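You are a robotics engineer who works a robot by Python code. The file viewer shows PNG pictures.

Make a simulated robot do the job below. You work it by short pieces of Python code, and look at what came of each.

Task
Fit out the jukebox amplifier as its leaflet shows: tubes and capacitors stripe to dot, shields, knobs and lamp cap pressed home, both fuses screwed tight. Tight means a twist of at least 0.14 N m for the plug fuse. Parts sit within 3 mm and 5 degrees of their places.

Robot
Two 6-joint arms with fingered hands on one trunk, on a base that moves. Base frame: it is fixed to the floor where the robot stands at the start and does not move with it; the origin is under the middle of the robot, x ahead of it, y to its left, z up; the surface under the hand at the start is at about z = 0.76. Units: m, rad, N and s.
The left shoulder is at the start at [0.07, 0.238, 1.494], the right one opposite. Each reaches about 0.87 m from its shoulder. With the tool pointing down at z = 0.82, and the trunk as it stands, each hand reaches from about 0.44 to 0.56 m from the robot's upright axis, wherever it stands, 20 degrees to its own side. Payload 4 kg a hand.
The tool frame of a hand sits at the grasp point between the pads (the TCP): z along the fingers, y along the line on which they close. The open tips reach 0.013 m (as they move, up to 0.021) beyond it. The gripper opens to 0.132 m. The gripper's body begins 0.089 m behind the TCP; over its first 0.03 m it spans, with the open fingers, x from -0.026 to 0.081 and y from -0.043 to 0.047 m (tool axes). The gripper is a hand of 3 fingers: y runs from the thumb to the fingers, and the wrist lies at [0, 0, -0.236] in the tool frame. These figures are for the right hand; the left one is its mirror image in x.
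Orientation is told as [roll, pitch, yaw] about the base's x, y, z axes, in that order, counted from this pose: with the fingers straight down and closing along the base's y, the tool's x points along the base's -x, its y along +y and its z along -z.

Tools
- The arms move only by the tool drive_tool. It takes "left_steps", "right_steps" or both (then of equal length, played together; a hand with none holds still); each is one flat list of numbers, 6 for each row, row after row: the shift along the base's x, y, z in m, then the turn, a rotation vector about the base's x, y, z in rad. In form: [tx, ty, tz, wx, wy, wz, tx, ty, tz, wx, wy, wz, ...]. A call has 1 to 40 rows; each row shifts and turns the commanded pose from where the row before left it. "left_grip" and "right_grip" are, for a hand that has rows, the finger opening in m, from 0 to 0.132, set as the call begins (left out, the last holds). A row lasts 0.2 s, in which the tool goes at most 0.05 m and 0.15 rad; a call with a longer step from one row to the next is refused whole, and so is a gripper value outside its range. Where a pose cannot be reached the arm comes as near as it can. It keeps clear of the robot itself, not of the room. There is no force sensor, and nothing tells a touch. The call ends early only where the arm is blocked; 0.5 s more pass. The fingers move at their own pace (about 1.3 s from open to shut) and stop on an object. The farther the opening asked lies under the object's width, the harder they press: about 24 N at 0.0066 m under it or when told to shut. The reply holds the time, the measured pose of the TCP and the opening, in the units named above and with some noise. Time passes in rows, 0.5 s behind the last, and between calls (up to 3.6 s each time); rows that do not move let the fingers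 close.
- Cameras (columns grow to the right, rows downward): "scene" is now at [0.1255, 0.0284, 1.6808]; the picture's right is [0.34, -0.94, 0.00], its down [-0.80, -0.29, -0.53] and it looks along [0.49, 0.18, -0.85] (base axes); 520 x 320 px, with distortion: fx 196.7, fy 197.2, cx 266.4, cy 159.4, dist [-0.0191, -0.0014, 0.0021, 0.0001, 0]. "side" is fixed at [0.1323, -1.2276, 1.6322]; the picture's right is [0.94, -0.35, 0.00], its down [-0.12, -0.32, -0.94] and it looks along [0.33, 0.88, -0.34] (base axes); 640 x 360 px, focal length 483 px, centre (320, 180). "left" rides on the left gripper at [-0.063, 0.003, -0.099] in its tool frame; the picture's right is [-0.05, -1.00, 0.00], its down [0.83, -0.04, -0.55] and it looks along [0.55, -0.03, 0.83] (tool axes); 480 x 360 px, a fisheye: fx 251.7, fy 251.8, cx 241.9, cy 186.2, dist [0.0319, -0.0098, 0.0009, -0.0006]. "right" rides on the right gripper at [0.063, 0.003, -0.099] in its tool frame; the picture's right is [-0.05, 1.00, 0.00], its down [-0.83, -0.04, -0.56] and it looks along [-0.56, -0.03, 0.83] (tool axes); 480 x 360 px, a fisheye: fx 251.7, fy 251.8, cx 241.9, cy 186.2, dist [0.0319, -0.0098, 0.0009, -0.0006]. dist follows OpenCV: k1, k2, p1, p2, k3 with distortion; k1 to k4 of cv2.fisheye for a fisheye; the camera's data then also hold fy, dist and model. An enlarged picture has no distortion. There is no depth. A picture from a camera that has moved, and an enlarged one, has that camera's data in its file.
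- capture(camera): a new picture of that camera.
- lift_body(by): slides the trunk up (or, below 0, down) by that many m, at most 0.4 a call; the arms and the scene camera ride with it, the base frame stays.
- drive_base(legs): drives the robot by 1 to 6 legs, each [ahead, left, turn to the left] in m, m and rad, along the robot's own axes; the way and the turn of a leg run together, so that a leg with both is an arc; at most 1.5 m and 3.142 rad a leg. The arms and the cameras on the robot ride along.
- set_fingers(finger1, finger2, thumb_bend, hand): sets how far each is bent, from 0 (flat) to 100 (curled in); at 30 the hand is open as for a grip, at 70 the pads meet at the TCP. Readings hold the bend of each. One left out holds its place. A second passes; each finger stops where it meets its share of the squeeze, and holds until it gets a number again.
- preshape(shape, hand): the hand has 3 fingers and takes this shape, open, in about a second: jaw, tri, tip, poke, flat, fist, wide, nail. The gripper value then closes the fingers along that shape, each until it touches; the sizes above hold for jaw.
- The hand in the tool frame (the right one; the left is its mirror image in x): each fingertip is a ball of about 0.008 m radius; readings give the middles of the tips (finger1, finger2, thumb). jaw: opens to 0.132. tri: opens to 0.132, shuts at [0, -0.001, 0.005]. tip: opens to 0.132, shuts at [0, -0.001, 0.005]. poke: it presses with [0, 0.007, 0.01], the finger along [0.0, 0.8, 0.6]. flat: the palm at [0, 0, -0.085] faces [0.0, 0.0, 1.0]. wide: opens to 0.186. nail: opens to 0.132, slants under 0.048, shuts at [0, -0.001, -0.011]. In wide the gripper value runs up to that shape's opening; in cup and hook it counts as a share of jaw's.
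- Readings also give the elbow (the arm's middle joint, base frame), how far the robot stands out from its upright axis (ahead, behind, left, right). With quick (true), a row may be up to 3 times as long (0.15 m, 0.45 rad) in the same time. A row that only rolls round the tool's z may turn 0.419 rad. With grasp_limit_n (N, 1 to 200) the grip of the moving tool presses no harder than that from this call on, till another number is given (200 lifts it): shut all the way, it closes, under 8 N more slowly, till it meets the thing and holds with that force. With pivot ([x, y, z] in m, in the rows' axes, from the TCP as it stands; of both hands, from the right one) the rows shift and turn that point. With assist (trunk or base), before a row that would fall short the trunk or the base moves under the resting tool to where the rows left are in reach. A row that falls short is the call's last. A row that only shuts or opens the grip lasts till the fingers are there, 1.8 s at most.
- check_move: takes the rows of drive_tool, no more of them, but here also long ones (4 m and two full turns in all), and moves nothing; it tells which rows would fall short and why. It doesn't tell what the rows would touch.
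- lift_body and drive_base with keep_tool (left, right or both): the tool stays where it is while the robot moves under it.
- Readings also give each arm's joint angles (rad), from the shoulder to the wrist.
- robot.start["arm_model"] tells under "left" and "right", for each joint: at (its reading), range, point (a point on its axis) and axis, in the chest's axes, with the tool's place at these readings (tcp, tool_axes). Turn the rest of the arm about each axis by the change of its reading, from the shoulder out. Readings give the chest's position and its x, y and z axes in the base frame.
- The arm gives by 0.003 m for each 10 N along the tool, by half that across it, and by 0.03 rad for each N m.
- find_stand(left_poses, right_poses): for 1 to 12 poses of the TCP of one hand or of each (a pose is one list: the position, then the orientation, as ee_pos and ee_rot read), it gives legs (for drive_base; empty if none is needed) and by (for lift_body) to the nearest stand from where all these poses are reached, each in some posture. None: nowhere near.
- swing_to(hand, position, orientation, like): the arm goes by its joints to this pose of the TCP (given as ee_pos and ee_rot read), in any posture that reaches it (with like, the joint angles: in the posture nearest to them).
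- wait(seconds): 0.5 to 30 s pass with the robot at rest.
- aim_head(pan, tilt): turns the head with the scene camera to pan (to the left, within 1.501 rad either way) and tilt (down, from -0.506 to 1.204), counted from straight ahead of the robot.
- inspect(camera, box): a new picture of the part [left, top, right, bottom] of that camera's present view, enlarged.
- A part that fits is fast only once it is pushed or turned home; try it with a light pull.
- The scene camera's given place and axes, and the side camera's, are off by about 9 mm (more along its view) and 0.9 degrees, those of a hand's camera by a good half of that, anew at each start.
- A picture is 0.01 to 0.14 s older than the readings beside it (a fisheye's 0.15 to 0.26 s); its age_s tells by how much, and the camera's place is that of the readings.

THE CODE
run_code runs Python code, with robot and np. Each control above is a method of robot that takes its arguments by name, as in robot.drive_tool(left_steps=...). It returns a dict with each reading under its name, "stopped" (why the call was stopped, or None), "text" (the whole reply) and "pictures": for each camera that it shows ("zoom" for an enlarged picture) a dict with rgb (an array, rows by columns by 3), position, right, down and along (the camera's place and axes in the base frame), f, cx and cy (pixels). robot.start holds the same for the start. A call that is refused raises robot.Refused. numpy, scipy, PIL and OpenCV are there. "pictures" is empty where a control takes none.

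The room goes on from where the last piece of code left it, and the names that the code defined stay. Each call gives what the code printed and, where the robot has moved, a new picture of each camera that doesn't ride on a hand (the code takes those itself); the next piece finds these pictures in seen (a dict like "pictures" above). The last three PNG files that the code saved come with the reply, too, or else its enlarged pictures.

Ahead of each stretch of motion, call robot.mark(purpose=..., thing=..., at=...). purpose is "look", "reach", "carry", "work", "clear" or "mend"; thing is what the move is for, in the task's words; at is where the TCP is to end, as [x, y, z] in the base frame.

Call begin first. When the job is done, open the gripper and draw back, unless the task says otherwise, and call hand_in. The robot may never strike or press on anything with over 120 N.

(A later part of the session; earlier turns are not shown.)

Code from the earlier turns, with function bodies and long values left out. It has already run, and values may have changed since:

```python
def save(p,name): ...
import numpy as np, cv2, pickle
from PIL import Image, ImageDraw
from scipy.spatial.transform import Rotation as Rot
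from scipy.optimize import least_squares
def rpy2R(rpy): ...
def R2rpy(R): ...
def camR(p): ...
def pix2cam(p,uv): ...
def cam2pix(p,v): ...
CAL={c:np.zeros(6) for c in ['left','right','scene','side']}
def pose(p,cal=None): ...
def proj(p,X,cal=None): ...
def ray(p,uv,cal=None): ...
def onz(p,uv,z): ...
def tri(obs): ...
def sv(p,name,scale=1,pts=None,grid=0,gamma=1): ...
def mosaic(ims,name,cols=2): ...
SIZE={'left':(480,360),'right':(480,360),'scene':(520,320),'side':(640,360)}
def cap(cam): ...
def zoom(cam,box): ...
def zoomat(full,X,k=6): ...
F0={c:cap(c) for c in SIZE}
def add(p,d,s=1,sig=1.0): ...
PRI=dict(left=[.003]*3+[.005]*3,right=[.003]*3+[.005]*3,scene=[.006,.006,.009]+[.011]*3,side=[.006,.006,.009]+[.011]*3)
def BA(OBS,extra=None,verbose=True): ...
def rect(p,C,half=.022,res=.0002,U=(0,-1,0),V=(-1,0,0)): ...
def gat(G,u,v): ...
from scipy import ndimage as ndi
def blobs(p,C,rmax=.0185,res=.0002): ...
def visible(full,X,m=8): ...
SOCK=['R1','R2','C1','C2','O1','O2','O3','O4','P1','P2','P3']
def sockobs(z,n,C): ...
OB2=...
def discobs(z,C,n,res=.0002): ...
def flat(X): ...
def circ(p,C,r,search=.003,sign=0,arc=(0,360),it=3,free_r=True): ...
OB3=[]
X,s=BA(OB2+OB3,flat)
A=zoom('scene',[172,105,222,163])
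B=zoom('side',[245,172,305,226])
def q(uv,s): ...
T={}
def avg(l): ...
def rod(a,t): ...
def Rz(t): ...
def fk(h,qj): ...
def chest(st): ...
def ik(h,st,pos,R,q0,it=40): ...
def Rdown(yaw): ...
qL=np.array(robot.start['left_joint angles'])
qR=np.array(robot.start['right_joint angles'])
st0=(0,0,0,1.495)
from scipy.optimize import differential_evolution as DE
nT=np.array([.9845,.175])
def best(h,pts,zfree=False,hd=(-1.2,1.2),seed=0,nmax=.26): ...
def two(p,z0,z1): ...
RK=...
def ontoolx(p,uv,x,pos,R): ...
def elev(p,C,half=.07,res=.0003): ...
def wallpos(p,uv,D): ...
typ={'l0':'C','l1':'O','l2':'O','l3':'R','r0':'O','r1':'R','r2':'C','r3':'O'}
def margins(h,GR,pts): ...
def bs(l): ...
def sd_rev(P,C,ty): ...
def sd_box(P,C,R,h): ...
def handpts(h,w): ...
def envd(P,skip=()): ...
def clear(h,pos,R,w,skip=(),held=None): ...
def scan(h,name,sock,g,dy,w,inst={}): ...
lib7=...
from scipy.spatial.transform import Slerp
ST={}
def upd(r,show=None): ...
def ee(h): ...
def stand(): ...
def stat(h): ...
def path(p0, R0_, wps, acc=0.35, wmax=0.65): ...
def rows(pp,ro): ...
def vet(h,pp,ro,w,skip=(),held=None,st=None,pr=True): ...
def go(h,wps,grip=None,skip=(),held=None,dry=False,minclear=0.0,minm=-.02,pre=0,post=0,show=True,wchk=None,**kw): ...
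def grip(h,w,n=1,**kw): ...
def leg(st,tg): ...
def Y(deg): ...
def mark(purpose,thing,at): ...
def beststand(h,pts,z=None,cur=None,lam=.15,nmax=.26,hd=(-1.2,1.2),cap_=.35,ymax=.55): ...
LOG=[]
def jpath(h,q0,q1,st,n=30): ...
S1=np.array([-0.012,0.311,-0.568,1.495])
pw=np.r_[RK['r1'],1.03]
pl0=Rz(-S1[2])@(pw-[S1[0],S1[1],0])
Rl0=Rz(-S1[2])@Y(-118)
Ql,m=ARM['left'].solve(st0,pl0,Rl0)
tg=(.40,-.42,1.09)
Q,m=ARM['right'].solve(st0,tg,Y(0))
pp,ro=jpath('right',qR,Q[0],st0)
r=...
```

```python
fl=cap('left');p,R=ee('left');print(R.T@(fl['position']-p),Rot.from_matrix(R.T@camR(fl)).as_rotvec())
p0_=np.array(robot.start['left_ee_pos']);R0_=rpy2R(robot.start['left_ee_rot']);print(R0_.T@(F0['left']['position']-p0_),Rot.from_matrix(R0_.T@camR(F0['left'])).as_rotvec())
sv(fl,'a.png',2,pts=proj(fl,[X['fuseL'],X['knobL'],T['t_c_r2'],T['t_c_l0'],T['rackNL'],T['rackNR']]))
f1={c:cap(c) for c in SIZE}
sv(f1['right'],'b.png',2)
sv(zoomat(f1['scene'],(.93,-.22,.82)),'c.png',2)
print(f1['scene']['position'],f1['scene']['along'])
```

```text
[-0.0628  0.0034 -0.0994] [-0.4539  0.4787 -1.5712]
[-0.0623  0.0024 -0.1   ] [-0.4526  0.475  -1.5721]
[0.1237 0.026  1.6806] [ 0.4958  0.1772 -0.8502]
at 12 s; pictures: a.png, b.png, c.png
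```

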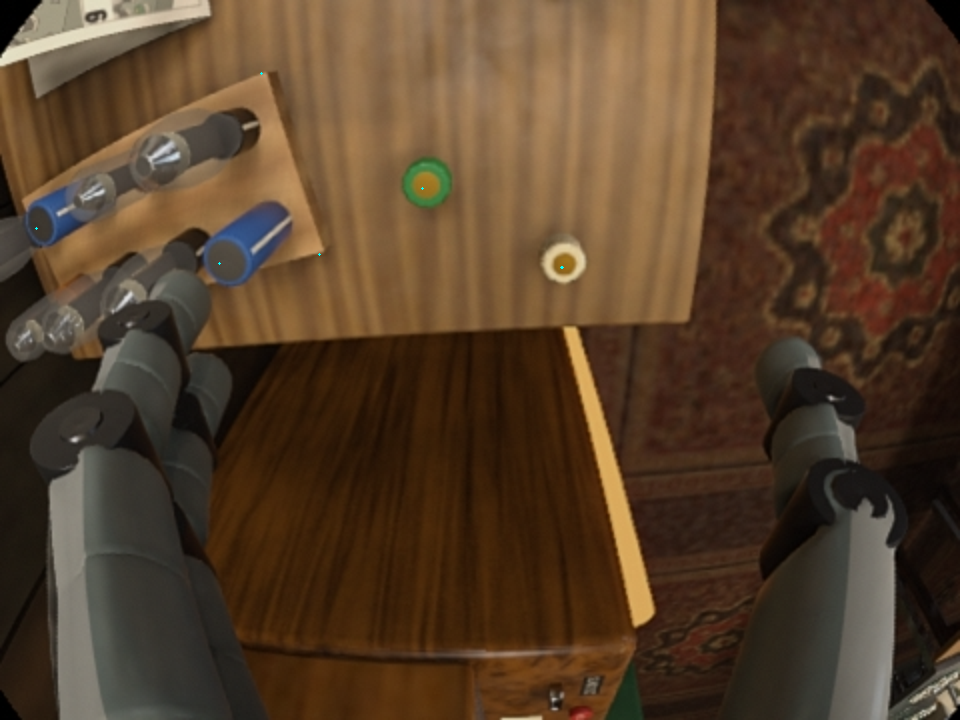

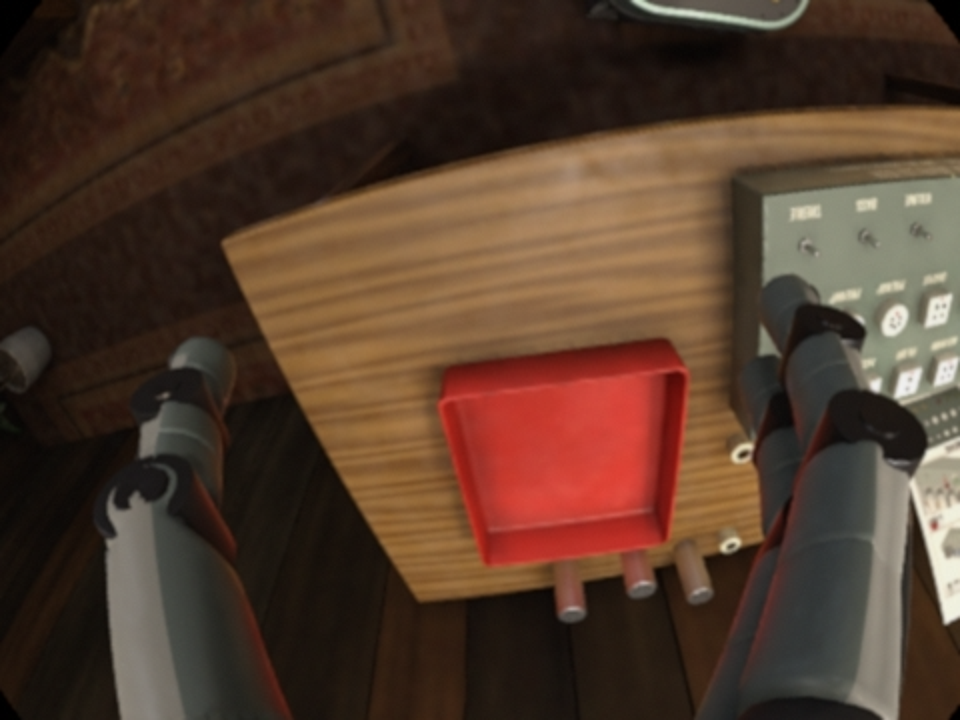

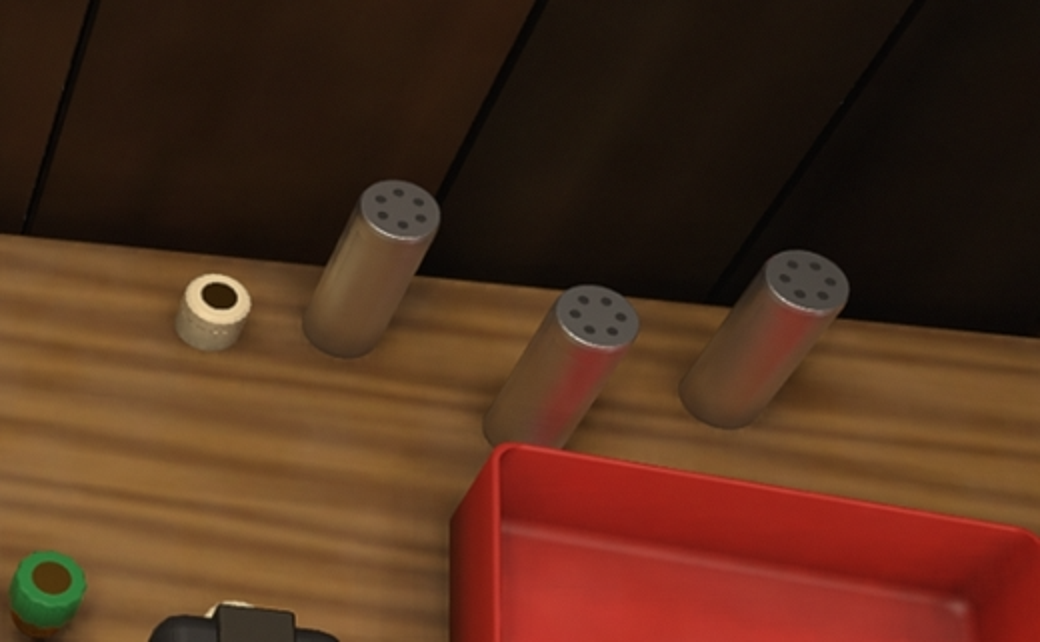

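```python
ALL=OB2+OB3
X['cl0']=np.r_[RK['l0'],.866];X['cr2']=np.r_[RK['r2'],.866]
RAD={'fuseL':.0088,'fuseR':.0088,'knobL':.0088,'knobR1':.0088,'knobR2':.0088,'cl0':.0136,'cr2':.0136,'F1':.02,'F2':.02}
def harvest(full,names,show=None,tol=.00025,srch=.004):
    out=[];ims=[]
    for n in names:
        if not visible(full,X[n]): continue
        z=zoomat(full,X[n]); ok=False
        if n in SOCK:
            o=sockobs(z,n,X[n]); ok=len(o)==2
            if ok: out+=o
            P=onz(z,o[0][2],X[n][2]) if ok else X[n]
        else:
            P,r,e=circ(z,X[n],RAD[n],srch,sign=-1 if n[0]=='F' else 0); ok=e<tol and abs(r-RAD[n])<.0005
            if ok: out.append((z,n,proj(z,P)[0],.4))
        print(full['cam'],n,ok,((P-X[n])[:2]*1000).round(2), '' if n in SOCK else '%.2f %.2f'%(r*1000,e*1000))
        if show:
            I=sv(rect(z,P,.022,.00025)[0],None,1,pts=[(88,88)]);ImageDraw.Draw(I).text((2,2),n+full['cam'],fill=(255,255,0));ims.append(I)
    return (out,ims) if show else out
IM=[];NEW=[]
for c,nm in [('left',['fuseL','knobL','cl0','cr2']),('right',['P1','O4','C1','R2','knobR1','knobR2']),('scene',['R1','C2','O1','P3','F1','F2','knobR2','fuseR','fuseL','knobL','cl0','cr2'])]:
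    o,i=harvest(f1[c],nm,True);NEW+=o;IM+=i
for z,n in [(B,'cl0'),(A,'cr2')]:
    P,r,e=circ(z,X[n],RAD[n],.003);print(n,(P-X[n])*1000,r,e);NEW.append((z,n,proj(z,P)[0],.5))
mosaic(IM,'a.png',8)
```

```text
left fuseL True [-3.04 -1.73] 8.87 0.01
left knobL True [-2.39 -1.74] 8.80 0.01
left cl0 False [-3.95 -0.4 ] 14.61 0.25
left cr2 False [-3.62 -1.25] 12.66 0.44
right P1 True [-0.51  0.78] 
right O4 True [-0.67  0.89] 
right C1 True [-0.33  1.04] 
right knobR1 True [-0.28  0.3 ] 8.64 0.05
right knobR2 True [-0.21  0.22] 8.49 0.06
scene R1 True [-0.1 -0. ] 
scene C2 True [ 0.06 -0.15] 
scene O1 True [0.1  0.07] 
scene P3 True [-0.16 -0.29] 
scene F1 True [ 0.06 -0.14] 19.90 0.06
scene F2 True [-0.14 -0.04] 19.94 0.06
scene knobR2 True [-0.05 -0.14] 8.60 0.15
scene fuseR True [-0.23 -0.13] 8.72 0.05
scene fuseL True [ 0.1  -0.08] 8.72 0.10
scene knobL True [ 0.07 -0.01] 8.69 0.10
scene cl0 True [-1.23  0.74] 13.62 0.14
scene cr2 True [-0.82 -1.36] 13.67 0.18
cl0 [-1.0269  0.671   0.    ] 0.015070642628967826 0.0003502859711924655
cr2 [-0.9127 -1.2503  0.    ] 0.013624721894730645 0.00017209057306462154
at 12 s; pictures: a.png
```

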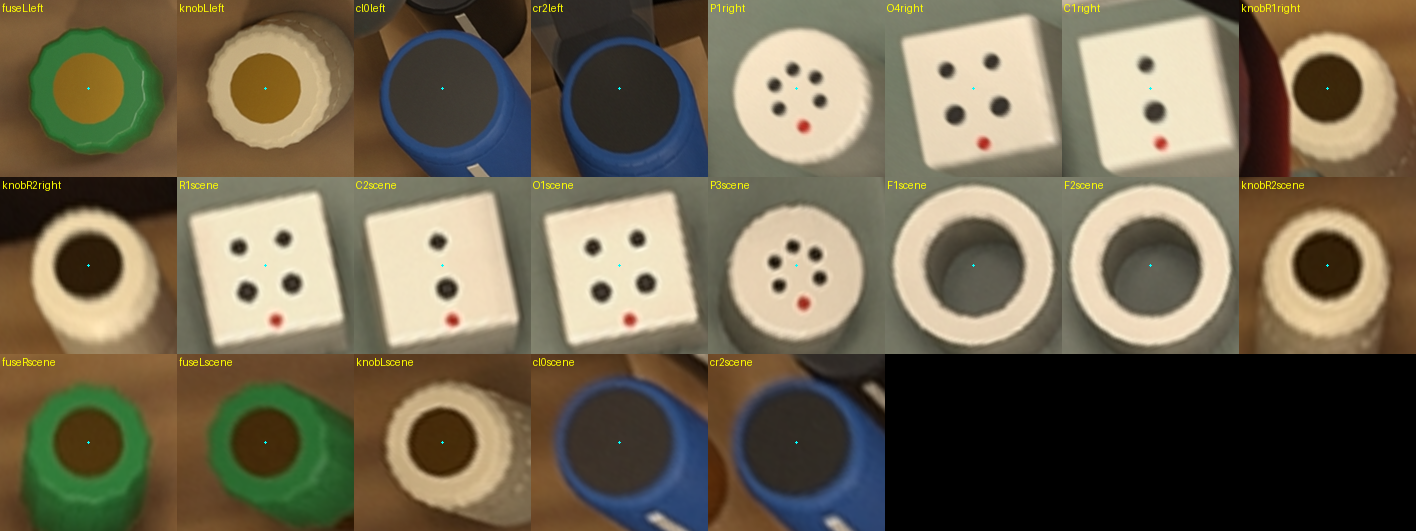

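```python
_circ=circ
def circ(p,C,r,search=.003,sign=0,arc=(0,360),it=3,free_r=True,ch=None):
    if ch is not None:
        p=dict(p); g=np.array(p['rgb']).astype(np.float32)@np.array(ch,np.float32); p['rgb']=np.repeat(g[...,None],3,2)
    return _circ(p,C,r,search,sign,arc,it,free_r)
NEW=[o for o in NEW if o[1] not in('cl0','cr2')]
for z,n in [(B,'cl0'),(A,'cr2'),(zoomat(f1['left'],X['cl0']),'cl0'),(zoomat(f1['left'],X['cr2']),'cr2'),(zoomat(f1['scene'],X['cl0']),'cl0'),(zoomat(f1['scene'],X['cr2']),'cr2')]:
    P,r,e=circ(z,X[n],.0136,.005,sign=1,ch=(-1,0,1));print(n,z['cam'],(P-X[n])*1000,r,e);NEW.append((z,n,proj(z,P)[0],.6))
ALL=OB2+OB3+NEW
Xn,s=BA(ALL,flat);X.update(Xn)
for n in X:
    if n[-1]!='d':print(n,X[n])
res=s.fun[:2*len(ALL)].reshape(-1,2);print([(o[0]['cam'],o[1],r.round(1)) for o,r in zip(ALL,res) if abs(r).max()>1])
cov=np.linalg.inv(s.jac.T@s.jac);print(np.sqrt(np.diag(cov))[:27]*1000)
```

```text
cl0 side [-1.402  -1.3584  0.    ] 0.01335526838577418 0.00024960386925725053
cr2 scene [-1.416  -1.7538  0.    ] 0.013048936189251677 0.00019868739668859117
cl0 left [-5.0624 -0.6653  0.    ] 0.013665656744450857 4.1034117637296294e-05
cr2 left [-2.4768 -1.1493  0.    ] 0.017160702718931203 0.0004985783588131801
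cl0 scene [-1.2593  0.6     0.    ] 0.013279007361562515 0.00015361279572249746
cr2 scene [-1.2266 -1.7545  0.    ] 0.013091983932779732 0.0001820852914480378
rms 0.31915255888481897
left [-0.0031  0.0003  0.0039 -0.0082 -0.0037  0.0062]
right [-0.0005  0.     -0.0018 -0.0039 -0.0051 -0.0022]
scene [ 0.004   0.0075 -0.0059  0.0055 -0.013   0.0157]
side [-0.0042 -0.0083  0.0005 -0.0091  0.0016  0.0016]
C1 [0.6006 0.0184 0.8542]
C2 [ 0.6116 -0.0405  0.8542]
F1 [0.3915 0.2127 0.8578]
F2 [0.4043 0.1439 0.8581]
O1 [0.475  0.2285 0.8541]
O2 [0.4878 0.1597 0.8542]
O3 [0.5007 0.091  0.8542]
O4 [0.5135 0.0224 0.8541]
P1 [ 0.5263 -0.0392  0.8541]
P2 [ 0.5368 -0.0951  0.8542]
P3 [ 0.5473 -0.151   0.8541]
R1 [0.5776 0.1411 0.8541]
R2 [0.5892 0.0792 0.8542]
fuseL [0.4279 0.6032 0.8032]
fuseR [ 0.7304 -0.0437  0.8033]
knobL [0.3264 0.6509 0.7911]
knobR1 [ 0.739  -0.1293  0.7914]
knobR2 [ 0.9278 -0.0901  0.7914]
cl0 [0.5404 0.6412 0.8642]
cr2 [0.696  0.6189 0.8653]
[('scene', 'cr2', array([-0.3, -1. ])), ('scene', 'cl0', array([0.6, 1.2]))]
[0.6324 1.4681 1.7425 2.96   1.3363 1.0734 0.6951 1.1409 1.6667 1.377  0.5888 0.5392 1.3886 1.9081 1.8222 1.78   1.1229 0.7464 1.3512 2.4328 1.5743 1.0577
 0.6094 1.2568 0.3729 0.668  1.9775]
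at 12 s; pictures: 137_zoom.png, 138_zoom.png, 139_zoom.png
```

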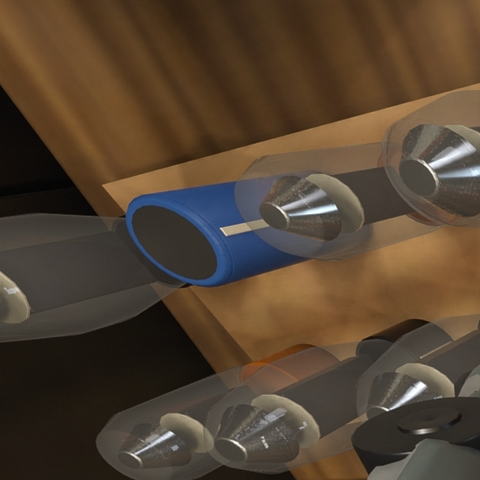

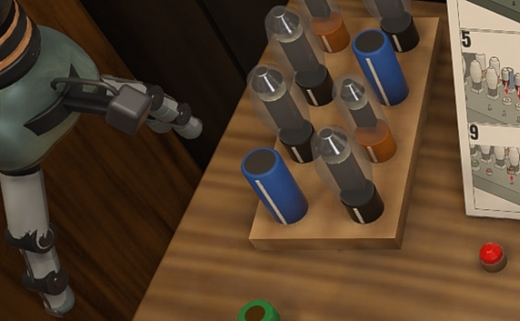

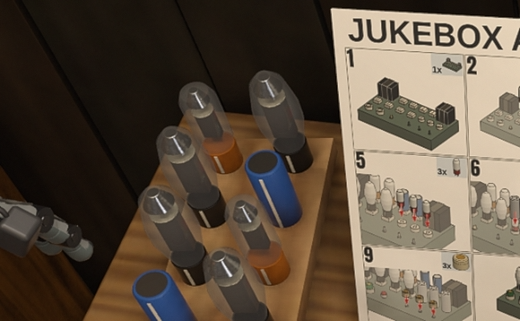

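```python
ALL=[(p,n,uv,(1.5 if n in('cl0','cr2') and p['cam']!='left' else sg)) for p,n,uv,sg in ALL if not(n=='cr2')]
Xn,s=BA(ALL,flat);X.update(Xn)
mark('reach','first rectifier tube',np.r_[RK['r1'],.879])
r=upd(robot.drive_base(legs=[leg(stand(),S1)]),'left');print(r['text'])
f2={c:cap(c) for c in SIZE}
sv(f2['left'],'a.png',2,pts=proj(f2['left'],[X['fuseL'],X['knobL'],X['cl0'],X['cr2']]))
sv(f2['scene'],'b.png',2,pts=proj(f2['scene'],[X[n] for n in SOCK]))
```

```text
rms 0.2754152119361077
left [-0.002   0.0012  0.0043 -0.006  -0.0058  0.0044]
right [-0.0008 -0.     -0.0014 -0.0026 -0.0048 -0.0018]
scene [ 0.0041  0.0056 -0.0059  0.0032 -0.013   0.0161]
side [-0.0036 -0.0083  0.0005 -0.0095  0.0013  0.0028]
t 14.2 left [0.6357 0.5898 1.0296] [   0.     -0.11 -118.66] w 0.1318 q [-0.09  1.05  0.    1.41  1.07 -1.4  -0.06] stand [-0.0152  0.3126 -0.578   1.4944]
   tips [[-0.0117, 0.0741, 0.0053], [0.0132, 0.074, 0.0053], [0.0003, -0.0756, 0.0034]] [30.0, 30.0, 30.0]
clock: 14.2
left_ee_pos: [0.6357, 0.5898, 1.0296]
left_ee_rot: [0.0, -0.002, -2.071]
left_gripper_width: 0.1318
left_shape: jaw
left_bend: [30.0, 30.0, 30.0]
left_fingertips: [[-0.0117, 0.0741, 0.0053], [0.0132, 0.074, 0.0053], [0.0003, -0.0756, 0.0034]]
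left_joint angles: [-0.091, 1.054, 0.0, 1.414, 1.073, -1.401, -0.058]
left_elbow: [0.3433, 0.6962, 1.3351]
right_ee_pos: [0.0937, -0.2573, 1.0905]
right_ee_rot: [0.0, -0.003, -0.582]
right_gripper_width: 0.132
right_shape: jaw
right_bend: [30.0, 30.0, 30.0]
right_fingertips: [[0.0114, 0.0746, 0.0054], [-0.0122, 0.0745, 0.005], [0.0001, -0.0752, 0.0045]]
right_joint angles: [-0.051, 0.883, 0.0, 1.934, 0.902, -1.747, -1.286]
right_elbow: [-0.2032, -0.1425, 1.2898]
trunk travel left (down, up): [-0.94, 0.0]
robot x, y, heading: [-0.0152, 0.3126, -0.578]
stands out: [0.474, 0.244, 0.629, 0.56]
chest position: [-0.0078, 0.3126, 1.4944]
chest axes: [[0.837, -0.5472, -0.0013], [0.5472, 0.837, -0.0016], [0.002, 0.0006, 1.0]]
head pan, tilt: [0.344, 1.014]
at 14 s; pictures: scene, side, a.png, b.png
```

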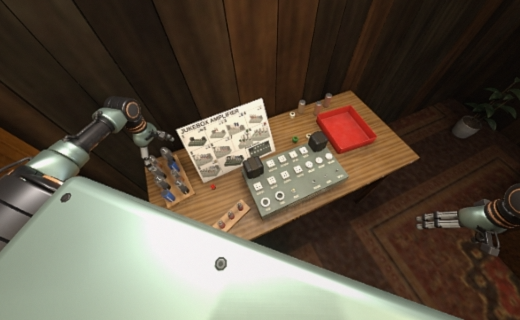

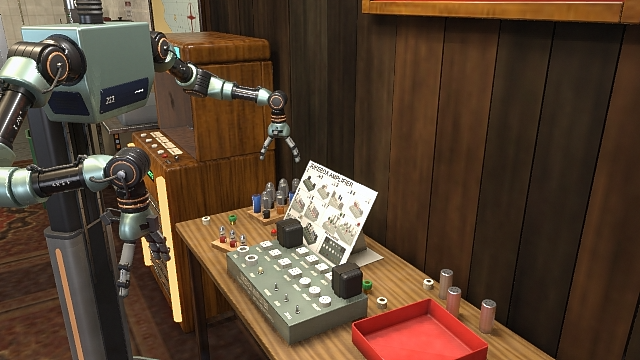

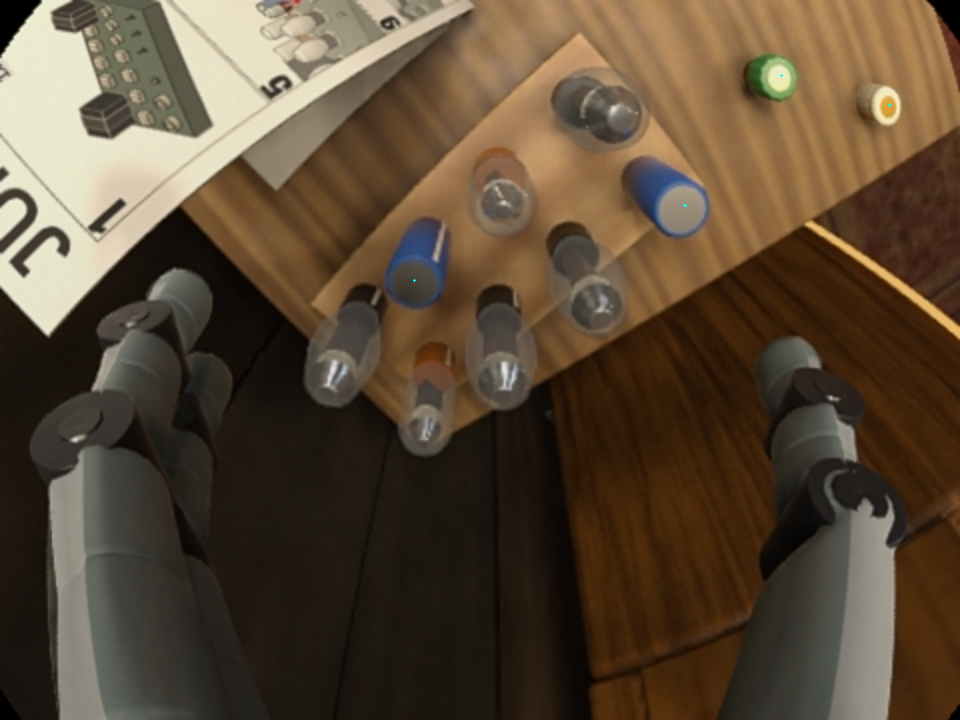

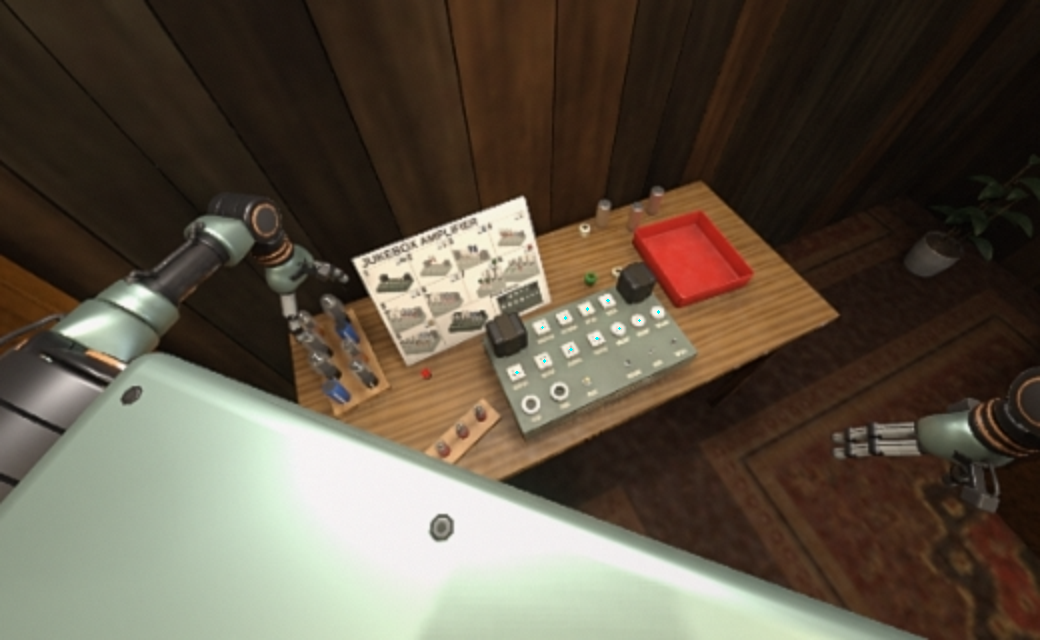

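```python
def harvest2(full,names,srch=.006):
    out=[]
    for n in names:
        if not visible(full,X[n]): continue
        z=zoomat(full,X[n])
        if n in SOCK:
            C=X[n].copy(); b,_=blobs(z,C,.021); h=[k for k in b if not k['red']]
            if h: C=np.mean([k['P'] for k in h],0)
            o=sockobs(z,n,C); ok=len(o)==2; P=onz(z,o[0][2],X[n][2]) if ok else X[n]; ex=''
            if ok: out+=o
        else:
            kw=dict(sign=1,ch=(-1,0,1)) if n in('cl0','cr2') else dict(sign=-1) if n[0]=='F' else {}
            P,r,e=circ(z,X[n],RAD[n],srch,**kw); P,r,e=circ(z,P,RAD[n],.0015,**kw); ok=e<.0002 and abs(r-RAD[n])<.0005; ex='%.2f %.2f'%(r*1000,e*1000)
            if ok: out.append((z,n,proj(z,P)[0],.4))
        print(full['cam'],n,ok,((P-X[n])[:2]*1000).round(2),ex)
    return out
N2=harvest2(f2['scene'],['R1','R2','C2','O1','O4','P3','F1','F2','knobR2','fuseR'])+harvest2(f2['left'],['fuseL','knobL','cl0','cr2'])
```

```text
scene R1 True [0.19 0.78] 
scene R2 True [0.06 0.84] 
scene C2 True [-0.04  1.08] 
scene O1 True [0.06 0.86] 
scene O4 True [-0.21  0.94] 
scene P3 True [-0.1   1.09] 
scene F1 True [0.03 0.76] 19.96 0.05
scene F2 True [0.18 1.01] 19.94 0.05
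scene knobR2 True [-0.11  1.05] 8.56 0.15
scene fuseR True [0.03 0.88] 8.66 0.10
left fuseL True [1.52 2.24] 8.92 0.00
left knobL False [-1.46  1.6 ] 11.27 0.14
left cl0 True [1.78 2.6 ] 13.86 0.04
left cr2 True [0.72 2.42] 13.73 0.04
at 14 s; pictures: 157_zoom.png, 158_zoom.png, 159_zoom.png
```

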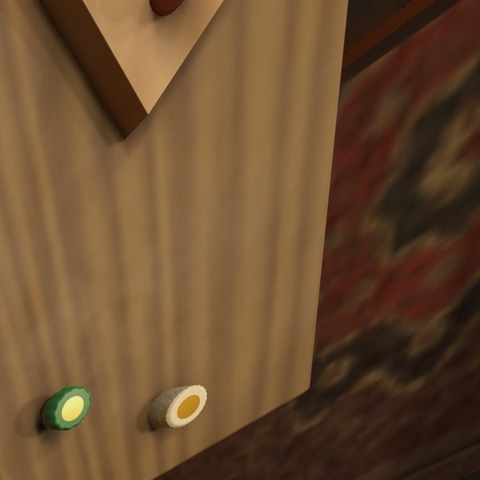

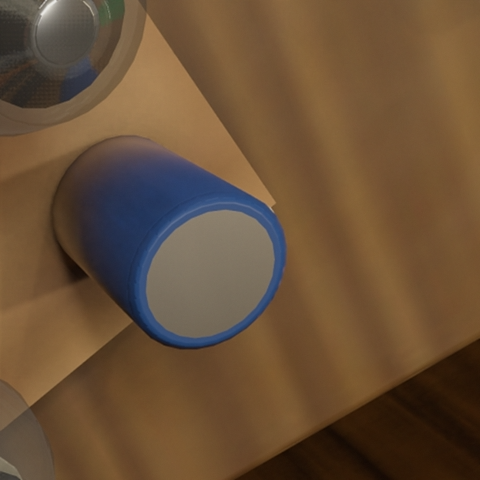

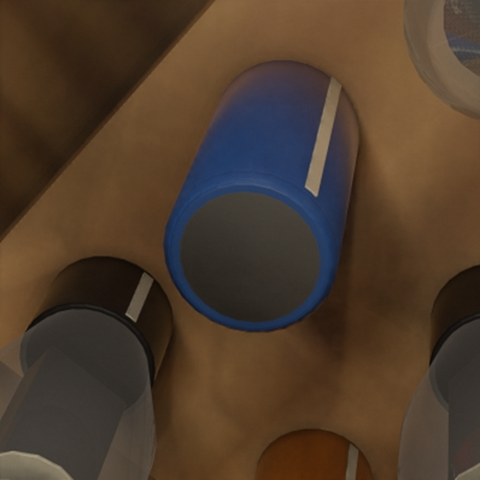

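```python
z=zoomat(f2['left'],X['knobL']);P,r,e=circ(z,X['knobL']+[.002,.002,0],.0088,.002);print(P-X['knobL'],r,e)
N2.append((z,'knobL',proj(z,P)[0],.4))
ALL2=ALL+N2+[o for o in NEW if o[1]=='cr2' and o[0]['cam']=='scene' and False]
ALL2+=[(o[0],o[1],o[2],1.5) for o in NEW if o[1]=='cr2' and o[0]['cam']=='scene']
Xn,s=BA(ALL2,flat);X.update(Xn)
for n in X:
    if n[-1]!='d':print(n,X[n])
res=s.fun[:2*len(ALL2)].reshape(-1,2);print([(o[0]['cam'],o[1],r.round(1)) for o,r in zip(ALL2,res) if abs(r).max()>1])
cov=np.linalg.inv(s.jac.T@s.jac);print(np.sqrt(np.diag(cov))[:27]*1000)
ZR={n:zoomat(f2['left'],np.r_[RK[n],.85],5) for n in RK}
mosaic([sv(ZR[n],None,1) for n in RK],'a.png',4)
```

```text
[0.0015 0.0019 0.    ] 0.008803578824176496 5.295871525554455e-05
rms 0.6887362339488252
left [-0.0025  0.0066  0.0083  0.0124 -0.0036 -0.0014]
right [ 0.0001  0.0006  0.0004 -0.0045 -0.006  -0.0031]
scene [ 0.0038  0.0059 -0.0052  0.0042 -0.0127  0.0136]
side [-0.0006 -0.0097 -0.     -0.0108  0.0002  0.0009]
C1 [0.6026 0.0185 0.8522]
C2 [ 0.6137 -0.0405  0.8522]
F1 [0.3929 0.2131 0.8552]
F2 [0.406  0.1443 0.8554]
O1 [0.4764 0.2287 0.852 ]
O2 [0.4895 0.1598 0.8521]
O3 [0.5023 0.0911 0.8521]
O4 [0.5153 0.0224 0.8521]
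P1 [ 0.5282 -0.0392  0.8522]
P2 [ 0.5387 -0.0952  0.8524]
P3 [ 0.5493 -0.1512  0.8524]
R1 [0.5795 0.1414 0.8519]
R2 [0.5911 0.0794 0.8521]
fuseL [0.4282 0.6053 0.7992]
fuseR [ 0.7326 -0.0437  0.8014]
knobL [0.3264 0.6514 0.7884]
knobR1 [ 0.7411 -0.1294  0.7897]
knobR2 [ 0.9301 -0.0899  0.7897]
cl0 [0.5425 0.6468 0.8581]
cr2 [0.7001 0.6254 0.8558]
[('side', 'O1', array([ 0.2, -1.1])), ('left', 'O2', array([-1.1,  2. ])), ('left', 'O2d', array([-0.4,  1.1])), ('scene', 'O2', array([ 1.2, -1.1])), ('left', 'F1', array([ 1. , -0.2])), ('left', 'fuseL', array([ 1.6, -2.8])), ('scene', 'fuseL', array([-1.3,  1. ])), ('side', 'fuseL', array([-1.4,  1.6])), ('left', 'knobL', array([ 1.3, -2.9])), ('right', 'knobR2', array([ 1.2, -0.8])), ('left', 'fuseL', array([-0.6,  2.5])), ('left', 'knobL', array([0.7, 1.7])), ('right', 'knobR2', array([-0.3,  1.2])), ('scene', 'P3', array([-1.1, -0.4])), ('scene', 'knobR2', array([1.1, 0.7])), ('scene', 'fuseL', array([-1.5,  1.6])), ('side', 'cl0', array([-0.1,  1.3])), ('left', 'cl0', array([-0.5,  2.7])), ('scene', 'cl0', array([-1.1,  0.3])), ('left', 'fuseL', array([-0.3, -2.9])), ('left', 'cl0', array([-0.6, -1.4])), ('left', 'knobL', array([ 0., -2.]))]
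[0.5417 1.3752 1.6879 2.3739 1.1113 0.8035 0.2622 1.1064 1.643  1.0777 0.5229 0.4607 0.9119 1.4733 1.7354 1.1647 0.8869 0.488  0.9856 2.2923 1.3011 0.9314
 0.515  1.0032 0.1921 0.2362 1.9606]
at 14 s; pictures: a.png
```

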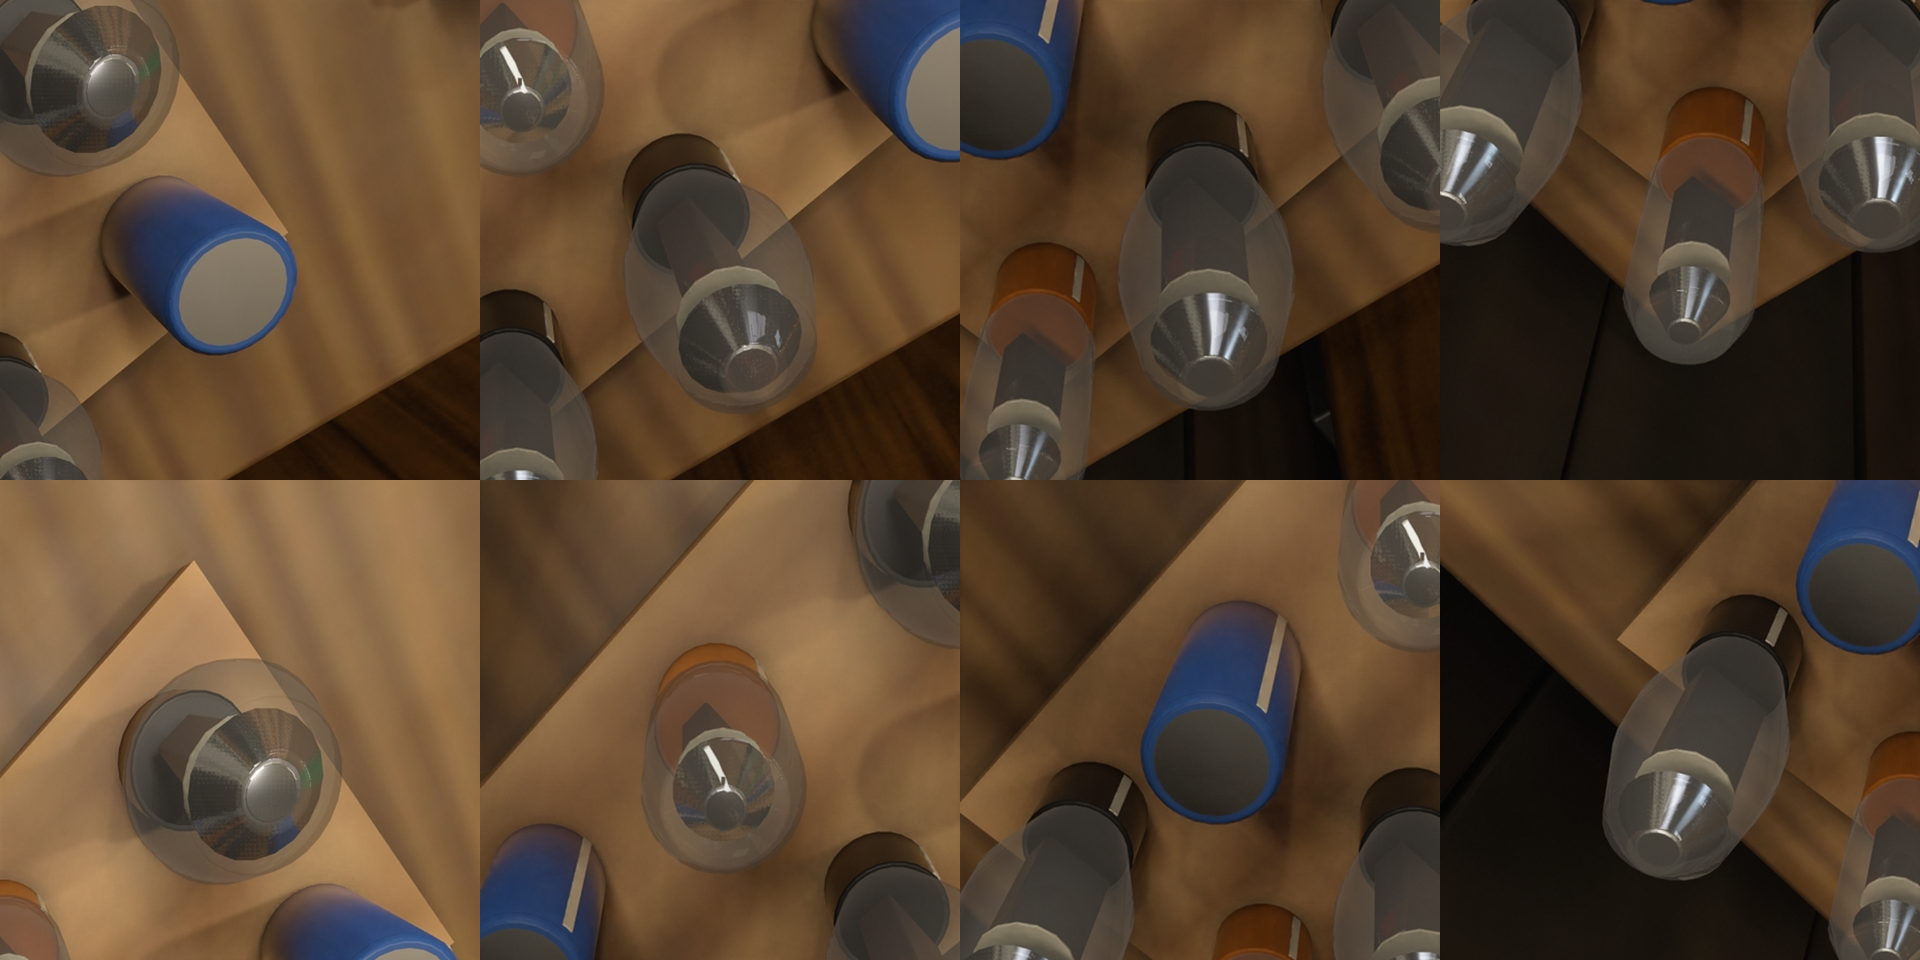

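```python
lib8=r'''
def vkey(p): return (p['cam'],)+tuple(np.round(p['position'],4))+tuple(np.round(p['along'],4))
EPOCH={}
def BA2(OBS,sv_=(.0004,.001),so=(.002,.002),extra=None,verbose=True,fixX=None,write=True):
    names=sorted({o[1] for o in OBS}); cams=list(CAL); views=sorted({vkey(o[0]) for o in OBS}); eps=sorted({EPOCH.get(v,0) for v in views})
    ni=np.array([names.index(o[1]) for o in OBS]); vi=np.array([views.index(vkey(o[0])) for o in OBS])
    ci=np.array([cams.index(v[0]) for v in views]); ei=np.array([eps.index(EPOCH.get(v,0)) for v in views])
    rep={vkey(o[0]):o[0] for o in OBS}; Rv=np.array([camR(rep[v]) for v in views]); tv=np.array([rep[v]['position'] for v in views],float)
    rc=np.array([pix2cam(o[0],o[2])[0] for o in OBS]); xy=rc[:,:2]/rc[:,2:]; w=np.array([o[0]['f']/o[3] for o in OBS])
    X0=np.array([X[n] if n in X else tri([(o[0],o[2]) for o in OBS if o[1]==n])[0] for n in names]); nv=len(views);ne=len(eps)
    x0=np.r_[np.concatenate([CAL[c] for c in cams]),np.zeros(6*nv+3*ne),X0.ravel()]
    svs=np.array([[sv_[0]]*3+[sv_[1]]*3 if v[0] in('left','right') else [sv_[0]*.3]*3+[sv_[1]*.3]*3 if v[0]=='scene' else [1e-6]*6 for v in views])
    sos=np.array([[so[0],so[0],so[1]] if e else [1e-6]*3 for e in eps]); pri=np.array([PRI[c] for c in cams]); C0=np.array([.3,.2,0])
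    def un(x): return x[:24].reshape(4,6),x[24:24+6*nv].reshape(nv,6),x[24+6*nv:24+6*nv+3*ne].reshape(ne,3),x[24+6*nv+3*ne:].reshape(-1,3)
    def poses(x):
        c,d,o,P=un(x); t=tv+np.einsum('nij,nj->ni',Rv,c[ci,:3]); R=Rv@Rot.from_rotvec(c[ci,3:]).as_matrix()
        t1=t+d[:,:3]; R1=Rot.from_rotvec(d[:,3:]).as_matrix()@R; Ro=Rot.from_rotvec(np.c_[0*ei,0*ei,o[ei,2]]).as_matrix()
        return np.einsum('nij,nj->ni',Ro,t1-C0)+C0+np.c_[o[ei,:2],0*ei],Ro@R1,t,R
    def f(x):
        c,d,o,P=un(x); t,R,_,_=poses(x); v=np.einsum('nji,nj->ni',R[vi],P[ni]-t[vi])
        r=[((v[:,:2]/v[:,2:]-xy)*(w*rc[:,2])[:,None]).ravel(),(c/pri).ravel(),(d/svs).ravel(),(o/sos).ravel()]
        if extra: r.append(extra(dict(zip(names,P))))
        return np.concatenate(r)
    s=least_squares(f,x0,x_scale=.001,loss='soft_l1'); c,d,o,P=un(s.x); t,R,t0,R0_=poses(s.x)
    if write:
        CAL.update(dict(zip(cams,c))); X.update(dict(zip(names,P)))
        for k,v in enumerate(views): DP[v]=np.r_[t[k]-t0[k],Rot.from_matrix(R[k]@R0_[k].T).as_rotvec()]
    if verbose:
        print('chi2 %.1f obs rms %.2f'%(2*s.cost,np.sqrt(np.mean(s.fun[:2*len(OBS)]**2))))
        for k in range(4): print(' ',cams[k],(c[k]*1000).round(1))
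        print('  odo',(o*1000).round(2).tolist())
        if verbose>1:
            for k,v in enumerate(views): print('  ',v[0],EPOCH.get(v,0),(d[k]*1000).round(2))
    return s
DP={}
def pose(p,cal=None):
    R=camR(p); t=np.array(p['position'],float)
    c=(CAL if cal is None else cal).get(p.get('cam'),np.zeros(6))
    t=t+R@c[:3]; R=R@Rot.from_rotvec(c[3:]).as_matrix()
    d=DP.get(vkey(p))
    if d is not None: t=t+d[:3]; R=Rot.from_rotvec(d[3:]).as_matrix()@R
    return t,R
'''
open('lib8.py','w').write(lib8); exec(lib8)
for c in ['left','right','scene']: EPOCH[vkey(f2[c])]=1
for a,b in [((1e-6,1e-6),(1e-6,1e-6)),((1e-6,1e-6),(.003,.003)),((.0004,.001),(1e-6,1e-6)),((.0004,.001),(.003,.003))]:
    print(a,b); s=BA2(ALL2,a,b,flat,2 if a[0]>1e-5 else 1,write=False)
```

```text
(1e-06, 1e-06) (1e-06, 1e-06)
chi2 81.3 obs rms 0.72
  left [-3.8  3.5  7.2  3.7 -1.7  1.1]
  right [-0.1  0.3  0.7 -3.7 -5.5 -2.6]
  scene [  3.7   6.1  -4.4   4.1 -12.6  14.5]
  side [ -1.5  -8.8   0.4 -10.4   0.7   1.7]
  odo [[0.0, 0.0, 0.0], [-0.0, -0.0, -0.0]]
(1e-06, 1e-06) (0.003, 0.003)
chi2 55.7 obs rms 0.50
  left [-1.2  3.2  6.   0.5 -7.9  2.3]
  right [-0.9 -1.1 -0.4 -2.8 -4.9 -2. ]
  scene [  4.3   6.7  -5.3   3.3 -13.3  16.2]
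  side [-4.3 -7.5  0.6 -9.8  1.6  2.4]
  odo [[0.0, 0.0, -0.0], [-0.18, -1.47, 1.03]]
(0.0004, 0.001) (1e-06, 1e-06)
chi2 30.1 obs rms 0.22
  left [-2.4  1.2  4.6 -3.3 -4.8  1.5]
  right [-0.6  1.   0.2 -3.4 -4.2 -3.2]
  scene [  4.6   5.4  -5.4   3.8 -13.5  14.3]
  side [-0.  -7.7 -0.4 -9.2 -0.1  1.6]
  odo [[0.0, 0.0, -0.0], [-0.0, -0.0, 0.0]]
   left 0 [ 0.12  0.57  0.35  0.93 -0.38  0.62]
   left 0 [-0.   -0.11 -0.41 -0.16 -0.04 -0.7 ]
   left 1 [-0.14 -0.3  -0.   -0.38  0.43 -0.08]
   right 0 [ 0.06 -0.15 -0.05 -0.46 -0.35 -0.31]
   right 0 [-0.04  0.13  0.05  0.26  0.24  0.33]
   scene 1 [-0.01  0.    0.01 -0.02  0.01  0.03]
   scene 0 [ 0.01  0.01 -0.01  0.02 -0.01  0.04]
   scene 0 [-0.   -0.01  0.    0.01  0.02 -0.08]
   side 0 [ 0.  0.  0. -0.  0. -0.]
(0.0004, 0.001) (0.003, 0.003)
chi2 28.9 obs rms 0.22
  left [-2.2  1.4  4.8 -3.6 -5.2  2. ]
  right [-0.1  0.4 -0.2 -3.3 -4.4 -2.8]
  scene [  3.6   5.6  -5.1   3.7 -13.1  14.8]
  side [-1.6 -7.8  0.7 -9.3  0.4  1.8]
  odo [[0.0, 0.0, -0.0], [-0.49, -0.48, 0.19]]
   left 0 [ 0.03  0.4   0.36  0.75 -0.17  0.69]
   left 0 [-0.02 -0.02 -0.44  0.06  0.   -0.74]
   left 1 [-0.14 -0.27  0.   -0.33  0.44 -0.12]
   right 0 [ 0.05 -0.08 -0.04 -0.3  -0.28 -0.21]
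   right 0 [-0.05  0.08  0.05  0.12  0.17  0.22]
   scene 1 [ 0.01  0.02  0.01  0.06 -0.09  0.06]
   scene 0 [ 0.01 -0.   -0.01 -0.03  0.01  0.03]
   scene 0 [-0.01 -0.02  0.   -0.05  0.03 -0.09]
   side 0 [-0.  0.  0. -0.  0. -0.]
at 14 s; pictures: none, as the robot has not moved
```

```python
s=BA2(ALL2,(.0004,.001),(1e-6,1e-6),flat)
lib9=r'''
# features: ('c',z,r,'low'|'all'|'front') circles, ('s',z0,z1,r0,r1) silhouettes
FEAT={'R':[('c',0.0004,.016,'low'),('s',.003,.027,.016,.016),('c',.0298,.016,'front'),('c',.1005,.004,'all')],
      'O':[('c',0.0004,.016,'low'),('s',.003,.027,.016,.016),('c',.0298,.016,'front'),('c',.1155,.005,'all')],
      'C':[('c',0.0004,.017,'low'),('s',.004,.072,.017,.017),('c',.0765,.0136,'all')],
      'P':[('c',0.0004,.0125,'low'),('s',.002,.019,.0125,.0125),('c',.021,.0125,'front'),('c',.0643,.003,'all')]}
def axR(a): return Rot.from_rotvec([a[0],a[1],0]).as_matrix()
def contour(p,feat,x,n=24):
    C=x[:3];A=axR(x[3:5]);t,_=pose(p);tl=A.T@(t-C);ph=np.arctan2(tl[1],tl[0]);D=np.hypot(tl[0],tl[1]);out=[]
    for k,f in enumerate(feat):
        if f[0]=='c':
            _,z,r,md=f[:4]; al=np.arccos(min(r/D,1))
            th=ph+(np.linspace(-np.pi,np.pi,n,endpoint=False) if md=='all' else np.pi+np.linspace(-al,al,n)*.9 if md=='back' else np.linspace(-al,al,n)*(.92 if md=='low' else .8))
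            P=np.c_[r*np.cos(th),r*np.sin(th),z+0*th];Tn=np.c_[-np.sin(th),np.cos(th),0*th]
        else:
            _,z0,z1,r0,r1=f[:5]; m=n//2; zz=np.tile(np.linspace(z0,z1,m),2); sl=(r1-r0)/(z1-z0); rr=r0+(zz-z0)*sl; sg=np.repeat([1,-1],m)
            th=ph+sg*np.arccos(np.clip((rr+sl*(tl[2]-zz))/D,-1,1)); P=np.c_[rr*np.cos(th),rr*np.sin(th),zz];Tn=np.c_[sl*np.cos(th),sl*np.sin(th),1+0*th]
        out.append((P@A.T+C,Tn@A.T,np.full(len(P),k)))
    return [np.concatenate(o) for o in zip(*out)]
def edges(p,P,Tn,srch):
    if '_f' not in p: p['_f']=cv2.GaussianBlur(np.sqrt(np.array(p['rgb']).astype(np.float32)+4)*16,(0,0),.6)
    img=p['_f'];uv=proj(p,P);tn=proj(p,P+Tn*1e-4)-uv;tn/=np.linalg.norm(tn,axis=1)[:,None]+1e-12;nr=np.c_[-tn[:,1],tn[:,0]]
    t,_=pose(p);sc=p['f']/np.linalg.norm(P-t,axis=1).mean();S=max(srch*sc,2.5);a=np.arange(-S-3,S+3,.2);v=0
    for o in(-1,0,1):
        g=uv[:,None]+a[None,:,None]*nr[:,None]+o*tn[:,None]
        v=v+np.stack([ndi.map_coordinates(img[...,c],[g[...,1],g[...,0]],order=1,mode='nearest') for c in range(3)],-1)/3
    g=ndi.gaussian_filter1d(v,3,axis=1,order=1)/.2;m=np.linalg.norm(g,axis=2);mw=m*np.exp(-.5*(a/S)**2)*(abs(a)<=S);j=mw.argmax(1).clip(1,len(a)-2);i=np.arange(len(j))
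    loc=(m[i,j]>=m[i,j-1]*.97)&(m[i,j]>=m[i,j+1]*.97)
    H,W=img.shape[:2];ok=(uv[:,0]>3)&(uv[:,0]<W-4)&(uv[:,1]>3)&(uv[:,1]<H-4)&(m[i,j]>2.5)&loc
    return uv+a[j][:,None]*nr,nr,ok,m[i,j],sc
def fit(views,feat,x0,sig=(.003,.003,.003,.02,.02),srch=(.002,.001,.0005),name=None,ft=None,crop=True,scale=1.5,quiet=False):
    x=np.r_[x0,np.zeros(5-len(x0))].astype(float);xp=x.copy();sig=np.array(sig);ft=ft or [feat]*len(views)
    for s_ in srch:
        E=[edges(p,*contour(p,f,x)[:2],s_) for p,f in zip(views,ft)]
        def res(x): return [((proj(p,contour(p,f,x)[0])-e[0])*e[1]).sum(1)[e[2]]/np.hypot(.35,e[4]*.00008) for p,f,e in zip(views,ft,E)]
        lossf=lambda r,c: np.sign(r)*c*np.sqrt(np.log1p((r/c)**2))
        c=max(1,s_/.0005)
        S=least_squares(lambda x:np.r_[lossf(np.concatenate(res(x)),c)/2,(x-xp)/sig],x,x_scale=[.001]*3+[.02]*2);x=S.x
    sd_=np.sqrt(np.diag(np.linalg.inv(S.jac.T@S.jac)));rr=res(x)
    if not quiet: print('fit',x[:3],'tilt deg',np.degrees(x[3:]).round(2),'sd',(sd_[:3]*1000).round(2),np.degrees(sd_[3:]).round(2),[(p['cam'],len(r),round(float(np.mean(abs(r)<1.5)),2) if len(r) else 0) for p,r in zip(views,rr)])
    ims=[overlay(p,f,x,crop) for p,f in zip(views,ft)]
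    if name: mosaic(ims,name,min(3,len(ims)))
    return x,ims
def overlay(p,f,x,crop=True,extra=None,size=520):
    uv=proj(p,contour(p,f,x)[0]);H,W=p['rgb'].shape[:2]
    if extra is not None: uv=np.r_[uv,proj(p,extra)]
    lo=np.clip(uv.min(0)-15,0,[W-20,H-20]).astype(int);hi=np.clip(uv.max(0)+15,20,[W,H]).astype(int)
    if not crop: lo=np.array([0,0]);hi=np.array([W,H])
    sub=p['rgb'][lo[1]:hi[1],lo[0]:hi[0]];s_=size/max(sub.shape[:2]);return sv(sub,None,s_,pts=uv-lo,gamma=.8)
def stripe(p,x,r,z0,z1,ph0,span=.5):
    A=axR(x[3:5]);th=ph0+np.linspace(-span,span,401);zz=np.linspace(z0,z1,12)
    G=np.stack([r*np.cos(th)[None]+0*zz[:,None],r*np.sin(th)[None]+0*zz[:,None],zz[:,None]+0*th[None]],-1).reshape(-1,3)@A.T+x[:3]
    uv=proj(p,G);im=np.array(p['rgb']).astype(np.float32).min(2);v=ndi.map_coordinates(im,[uv[:,1],uv[:,0]],order=1).reshape(12,-1);v=np.median(v,0)
    t,_=pose(p);d=t-x[:3];vis=np.cos(th-np.arctan2(d[1],d[0]))>.2;v=np.where(vis,v,np.median(v[vis]) if vis.any() else 0)
    j=v.argmax();hf=(v[j]+np.median(v))/2;a=j;b=j
    while a>0 and v[a]>hf:a-=1
    while b<400 and v[b]>hf:b+=1
    return round(float(np.degrees((th[a]+th[b])/2)),1),round(float((th[b]-th[a])*r*1000),1),int(v[j]-np.median(v))
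'''
open('lib9.py','w').write(lib9); exec(lib9)
PX={};IM=[]
for n in RK:
    x0=np.r_[np.array(RK[n])+[-.002,.001],.7875]
    x,ims=fit([ZR[n]],FEAT[typ[n]],x0,sig=(.003,.003,1e-5,1e-4,1e-4),srch=(.003,.002,.001,.0005));PX[n]=x;IM+=ims
    print(n,stripe(ZR[n],x,.0172 if typ[n]=='C' else .0162,.005,.024,np.radians(199)),stripe(A,x,.0172 if typ[n]=='C' else .0162,.005,.024,np.radians(199)))
mosaic(IM,'a.png',4)
```

```text
chi2 30.1 obs rms 0.22
  left [-2.4  1.2  4.6 -3.3 -4.8  1.5]
  right [-0.6  1.   0.2 -3.4 -4.2 -3.2]
  scene [  4.6   5.4  -5.4   3.8 -13.5  14.3]
  side [-0.  -7.7 -0.4 -9.2 -0.1  1.6]
  odo [[0.0, 0.0, -0.0], [-0.0, -0.0, 0.0]]
fit [0.5421 0.6429 0.7875] tilt deg [0. 0.] sd [0.07 0.07 0.01] [0.01 0.01] [('left', 63, 0.65)]
l0 (227.4, 0.2, 0) (216.8, 6.5, 14)
fit [0.608  0.6662 0.7875] tilt deg [0. 0.] sd [0.07 0.07 0.01] [0.01 0.01] [('left', 62, 0.61)]
l1 (196.3, 2.0, 37) (197.6, 3.6, 83)
fit [0.6739 0.6882 0.7875] tilt deg [-0.  0.] sd [0.07 0.08 0.01] [0.01 0.01] [('left', 67, 0.61)]
l2 (194.8, 4.0, 49) (197.1, 3.6, 80)
fit [0.7387 0.7101 0.7875] tilt deg [ 0. -0.] sd [0.06 0.06 0.01] [0.01 0.01] [('left', 85, 0.67)]
l3 (198.1, 3.3, 52) (199.1, 3.1, 58)
fit [0.5653 0.5751 0.7875] tilt deg [-0. -0.] sd [0.05 0.05 0.01] [0.01 0.01] [('left', 80, 0.53)]
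r0 (170.4, 0.0, 0) (196.6, 3.6, 111)
fit [0.6309 0.5976 0.7875] tilt deg [ 0. -0.] sd [0.06 0.06 0.01] [0.01 0.01] [('left', 70, 0.57)]
r1 (197.4, 3.6, 33) (198.3, 3.2, 66)
fit [0.6967 0.6207 0.7875] tilt deg [ 0. -0.] sd [0.06 0.06 0.01] [0.01 0.01] [('left', 71, 0.69)]
r2 (199.0, 3.2, 36) (200.0, 3.4, 58)
fit [0.7625 0.6434 0.7875] tilt deg [0. 0.] sd [0.06 0.06 0.01] [0.01 0.01] [('left', 81, 0.72)]
r3 (199.5, 3.2, 62) (201.0, 3.0, 83)
at 14 s; pictures: none, as the robot has not moved
```

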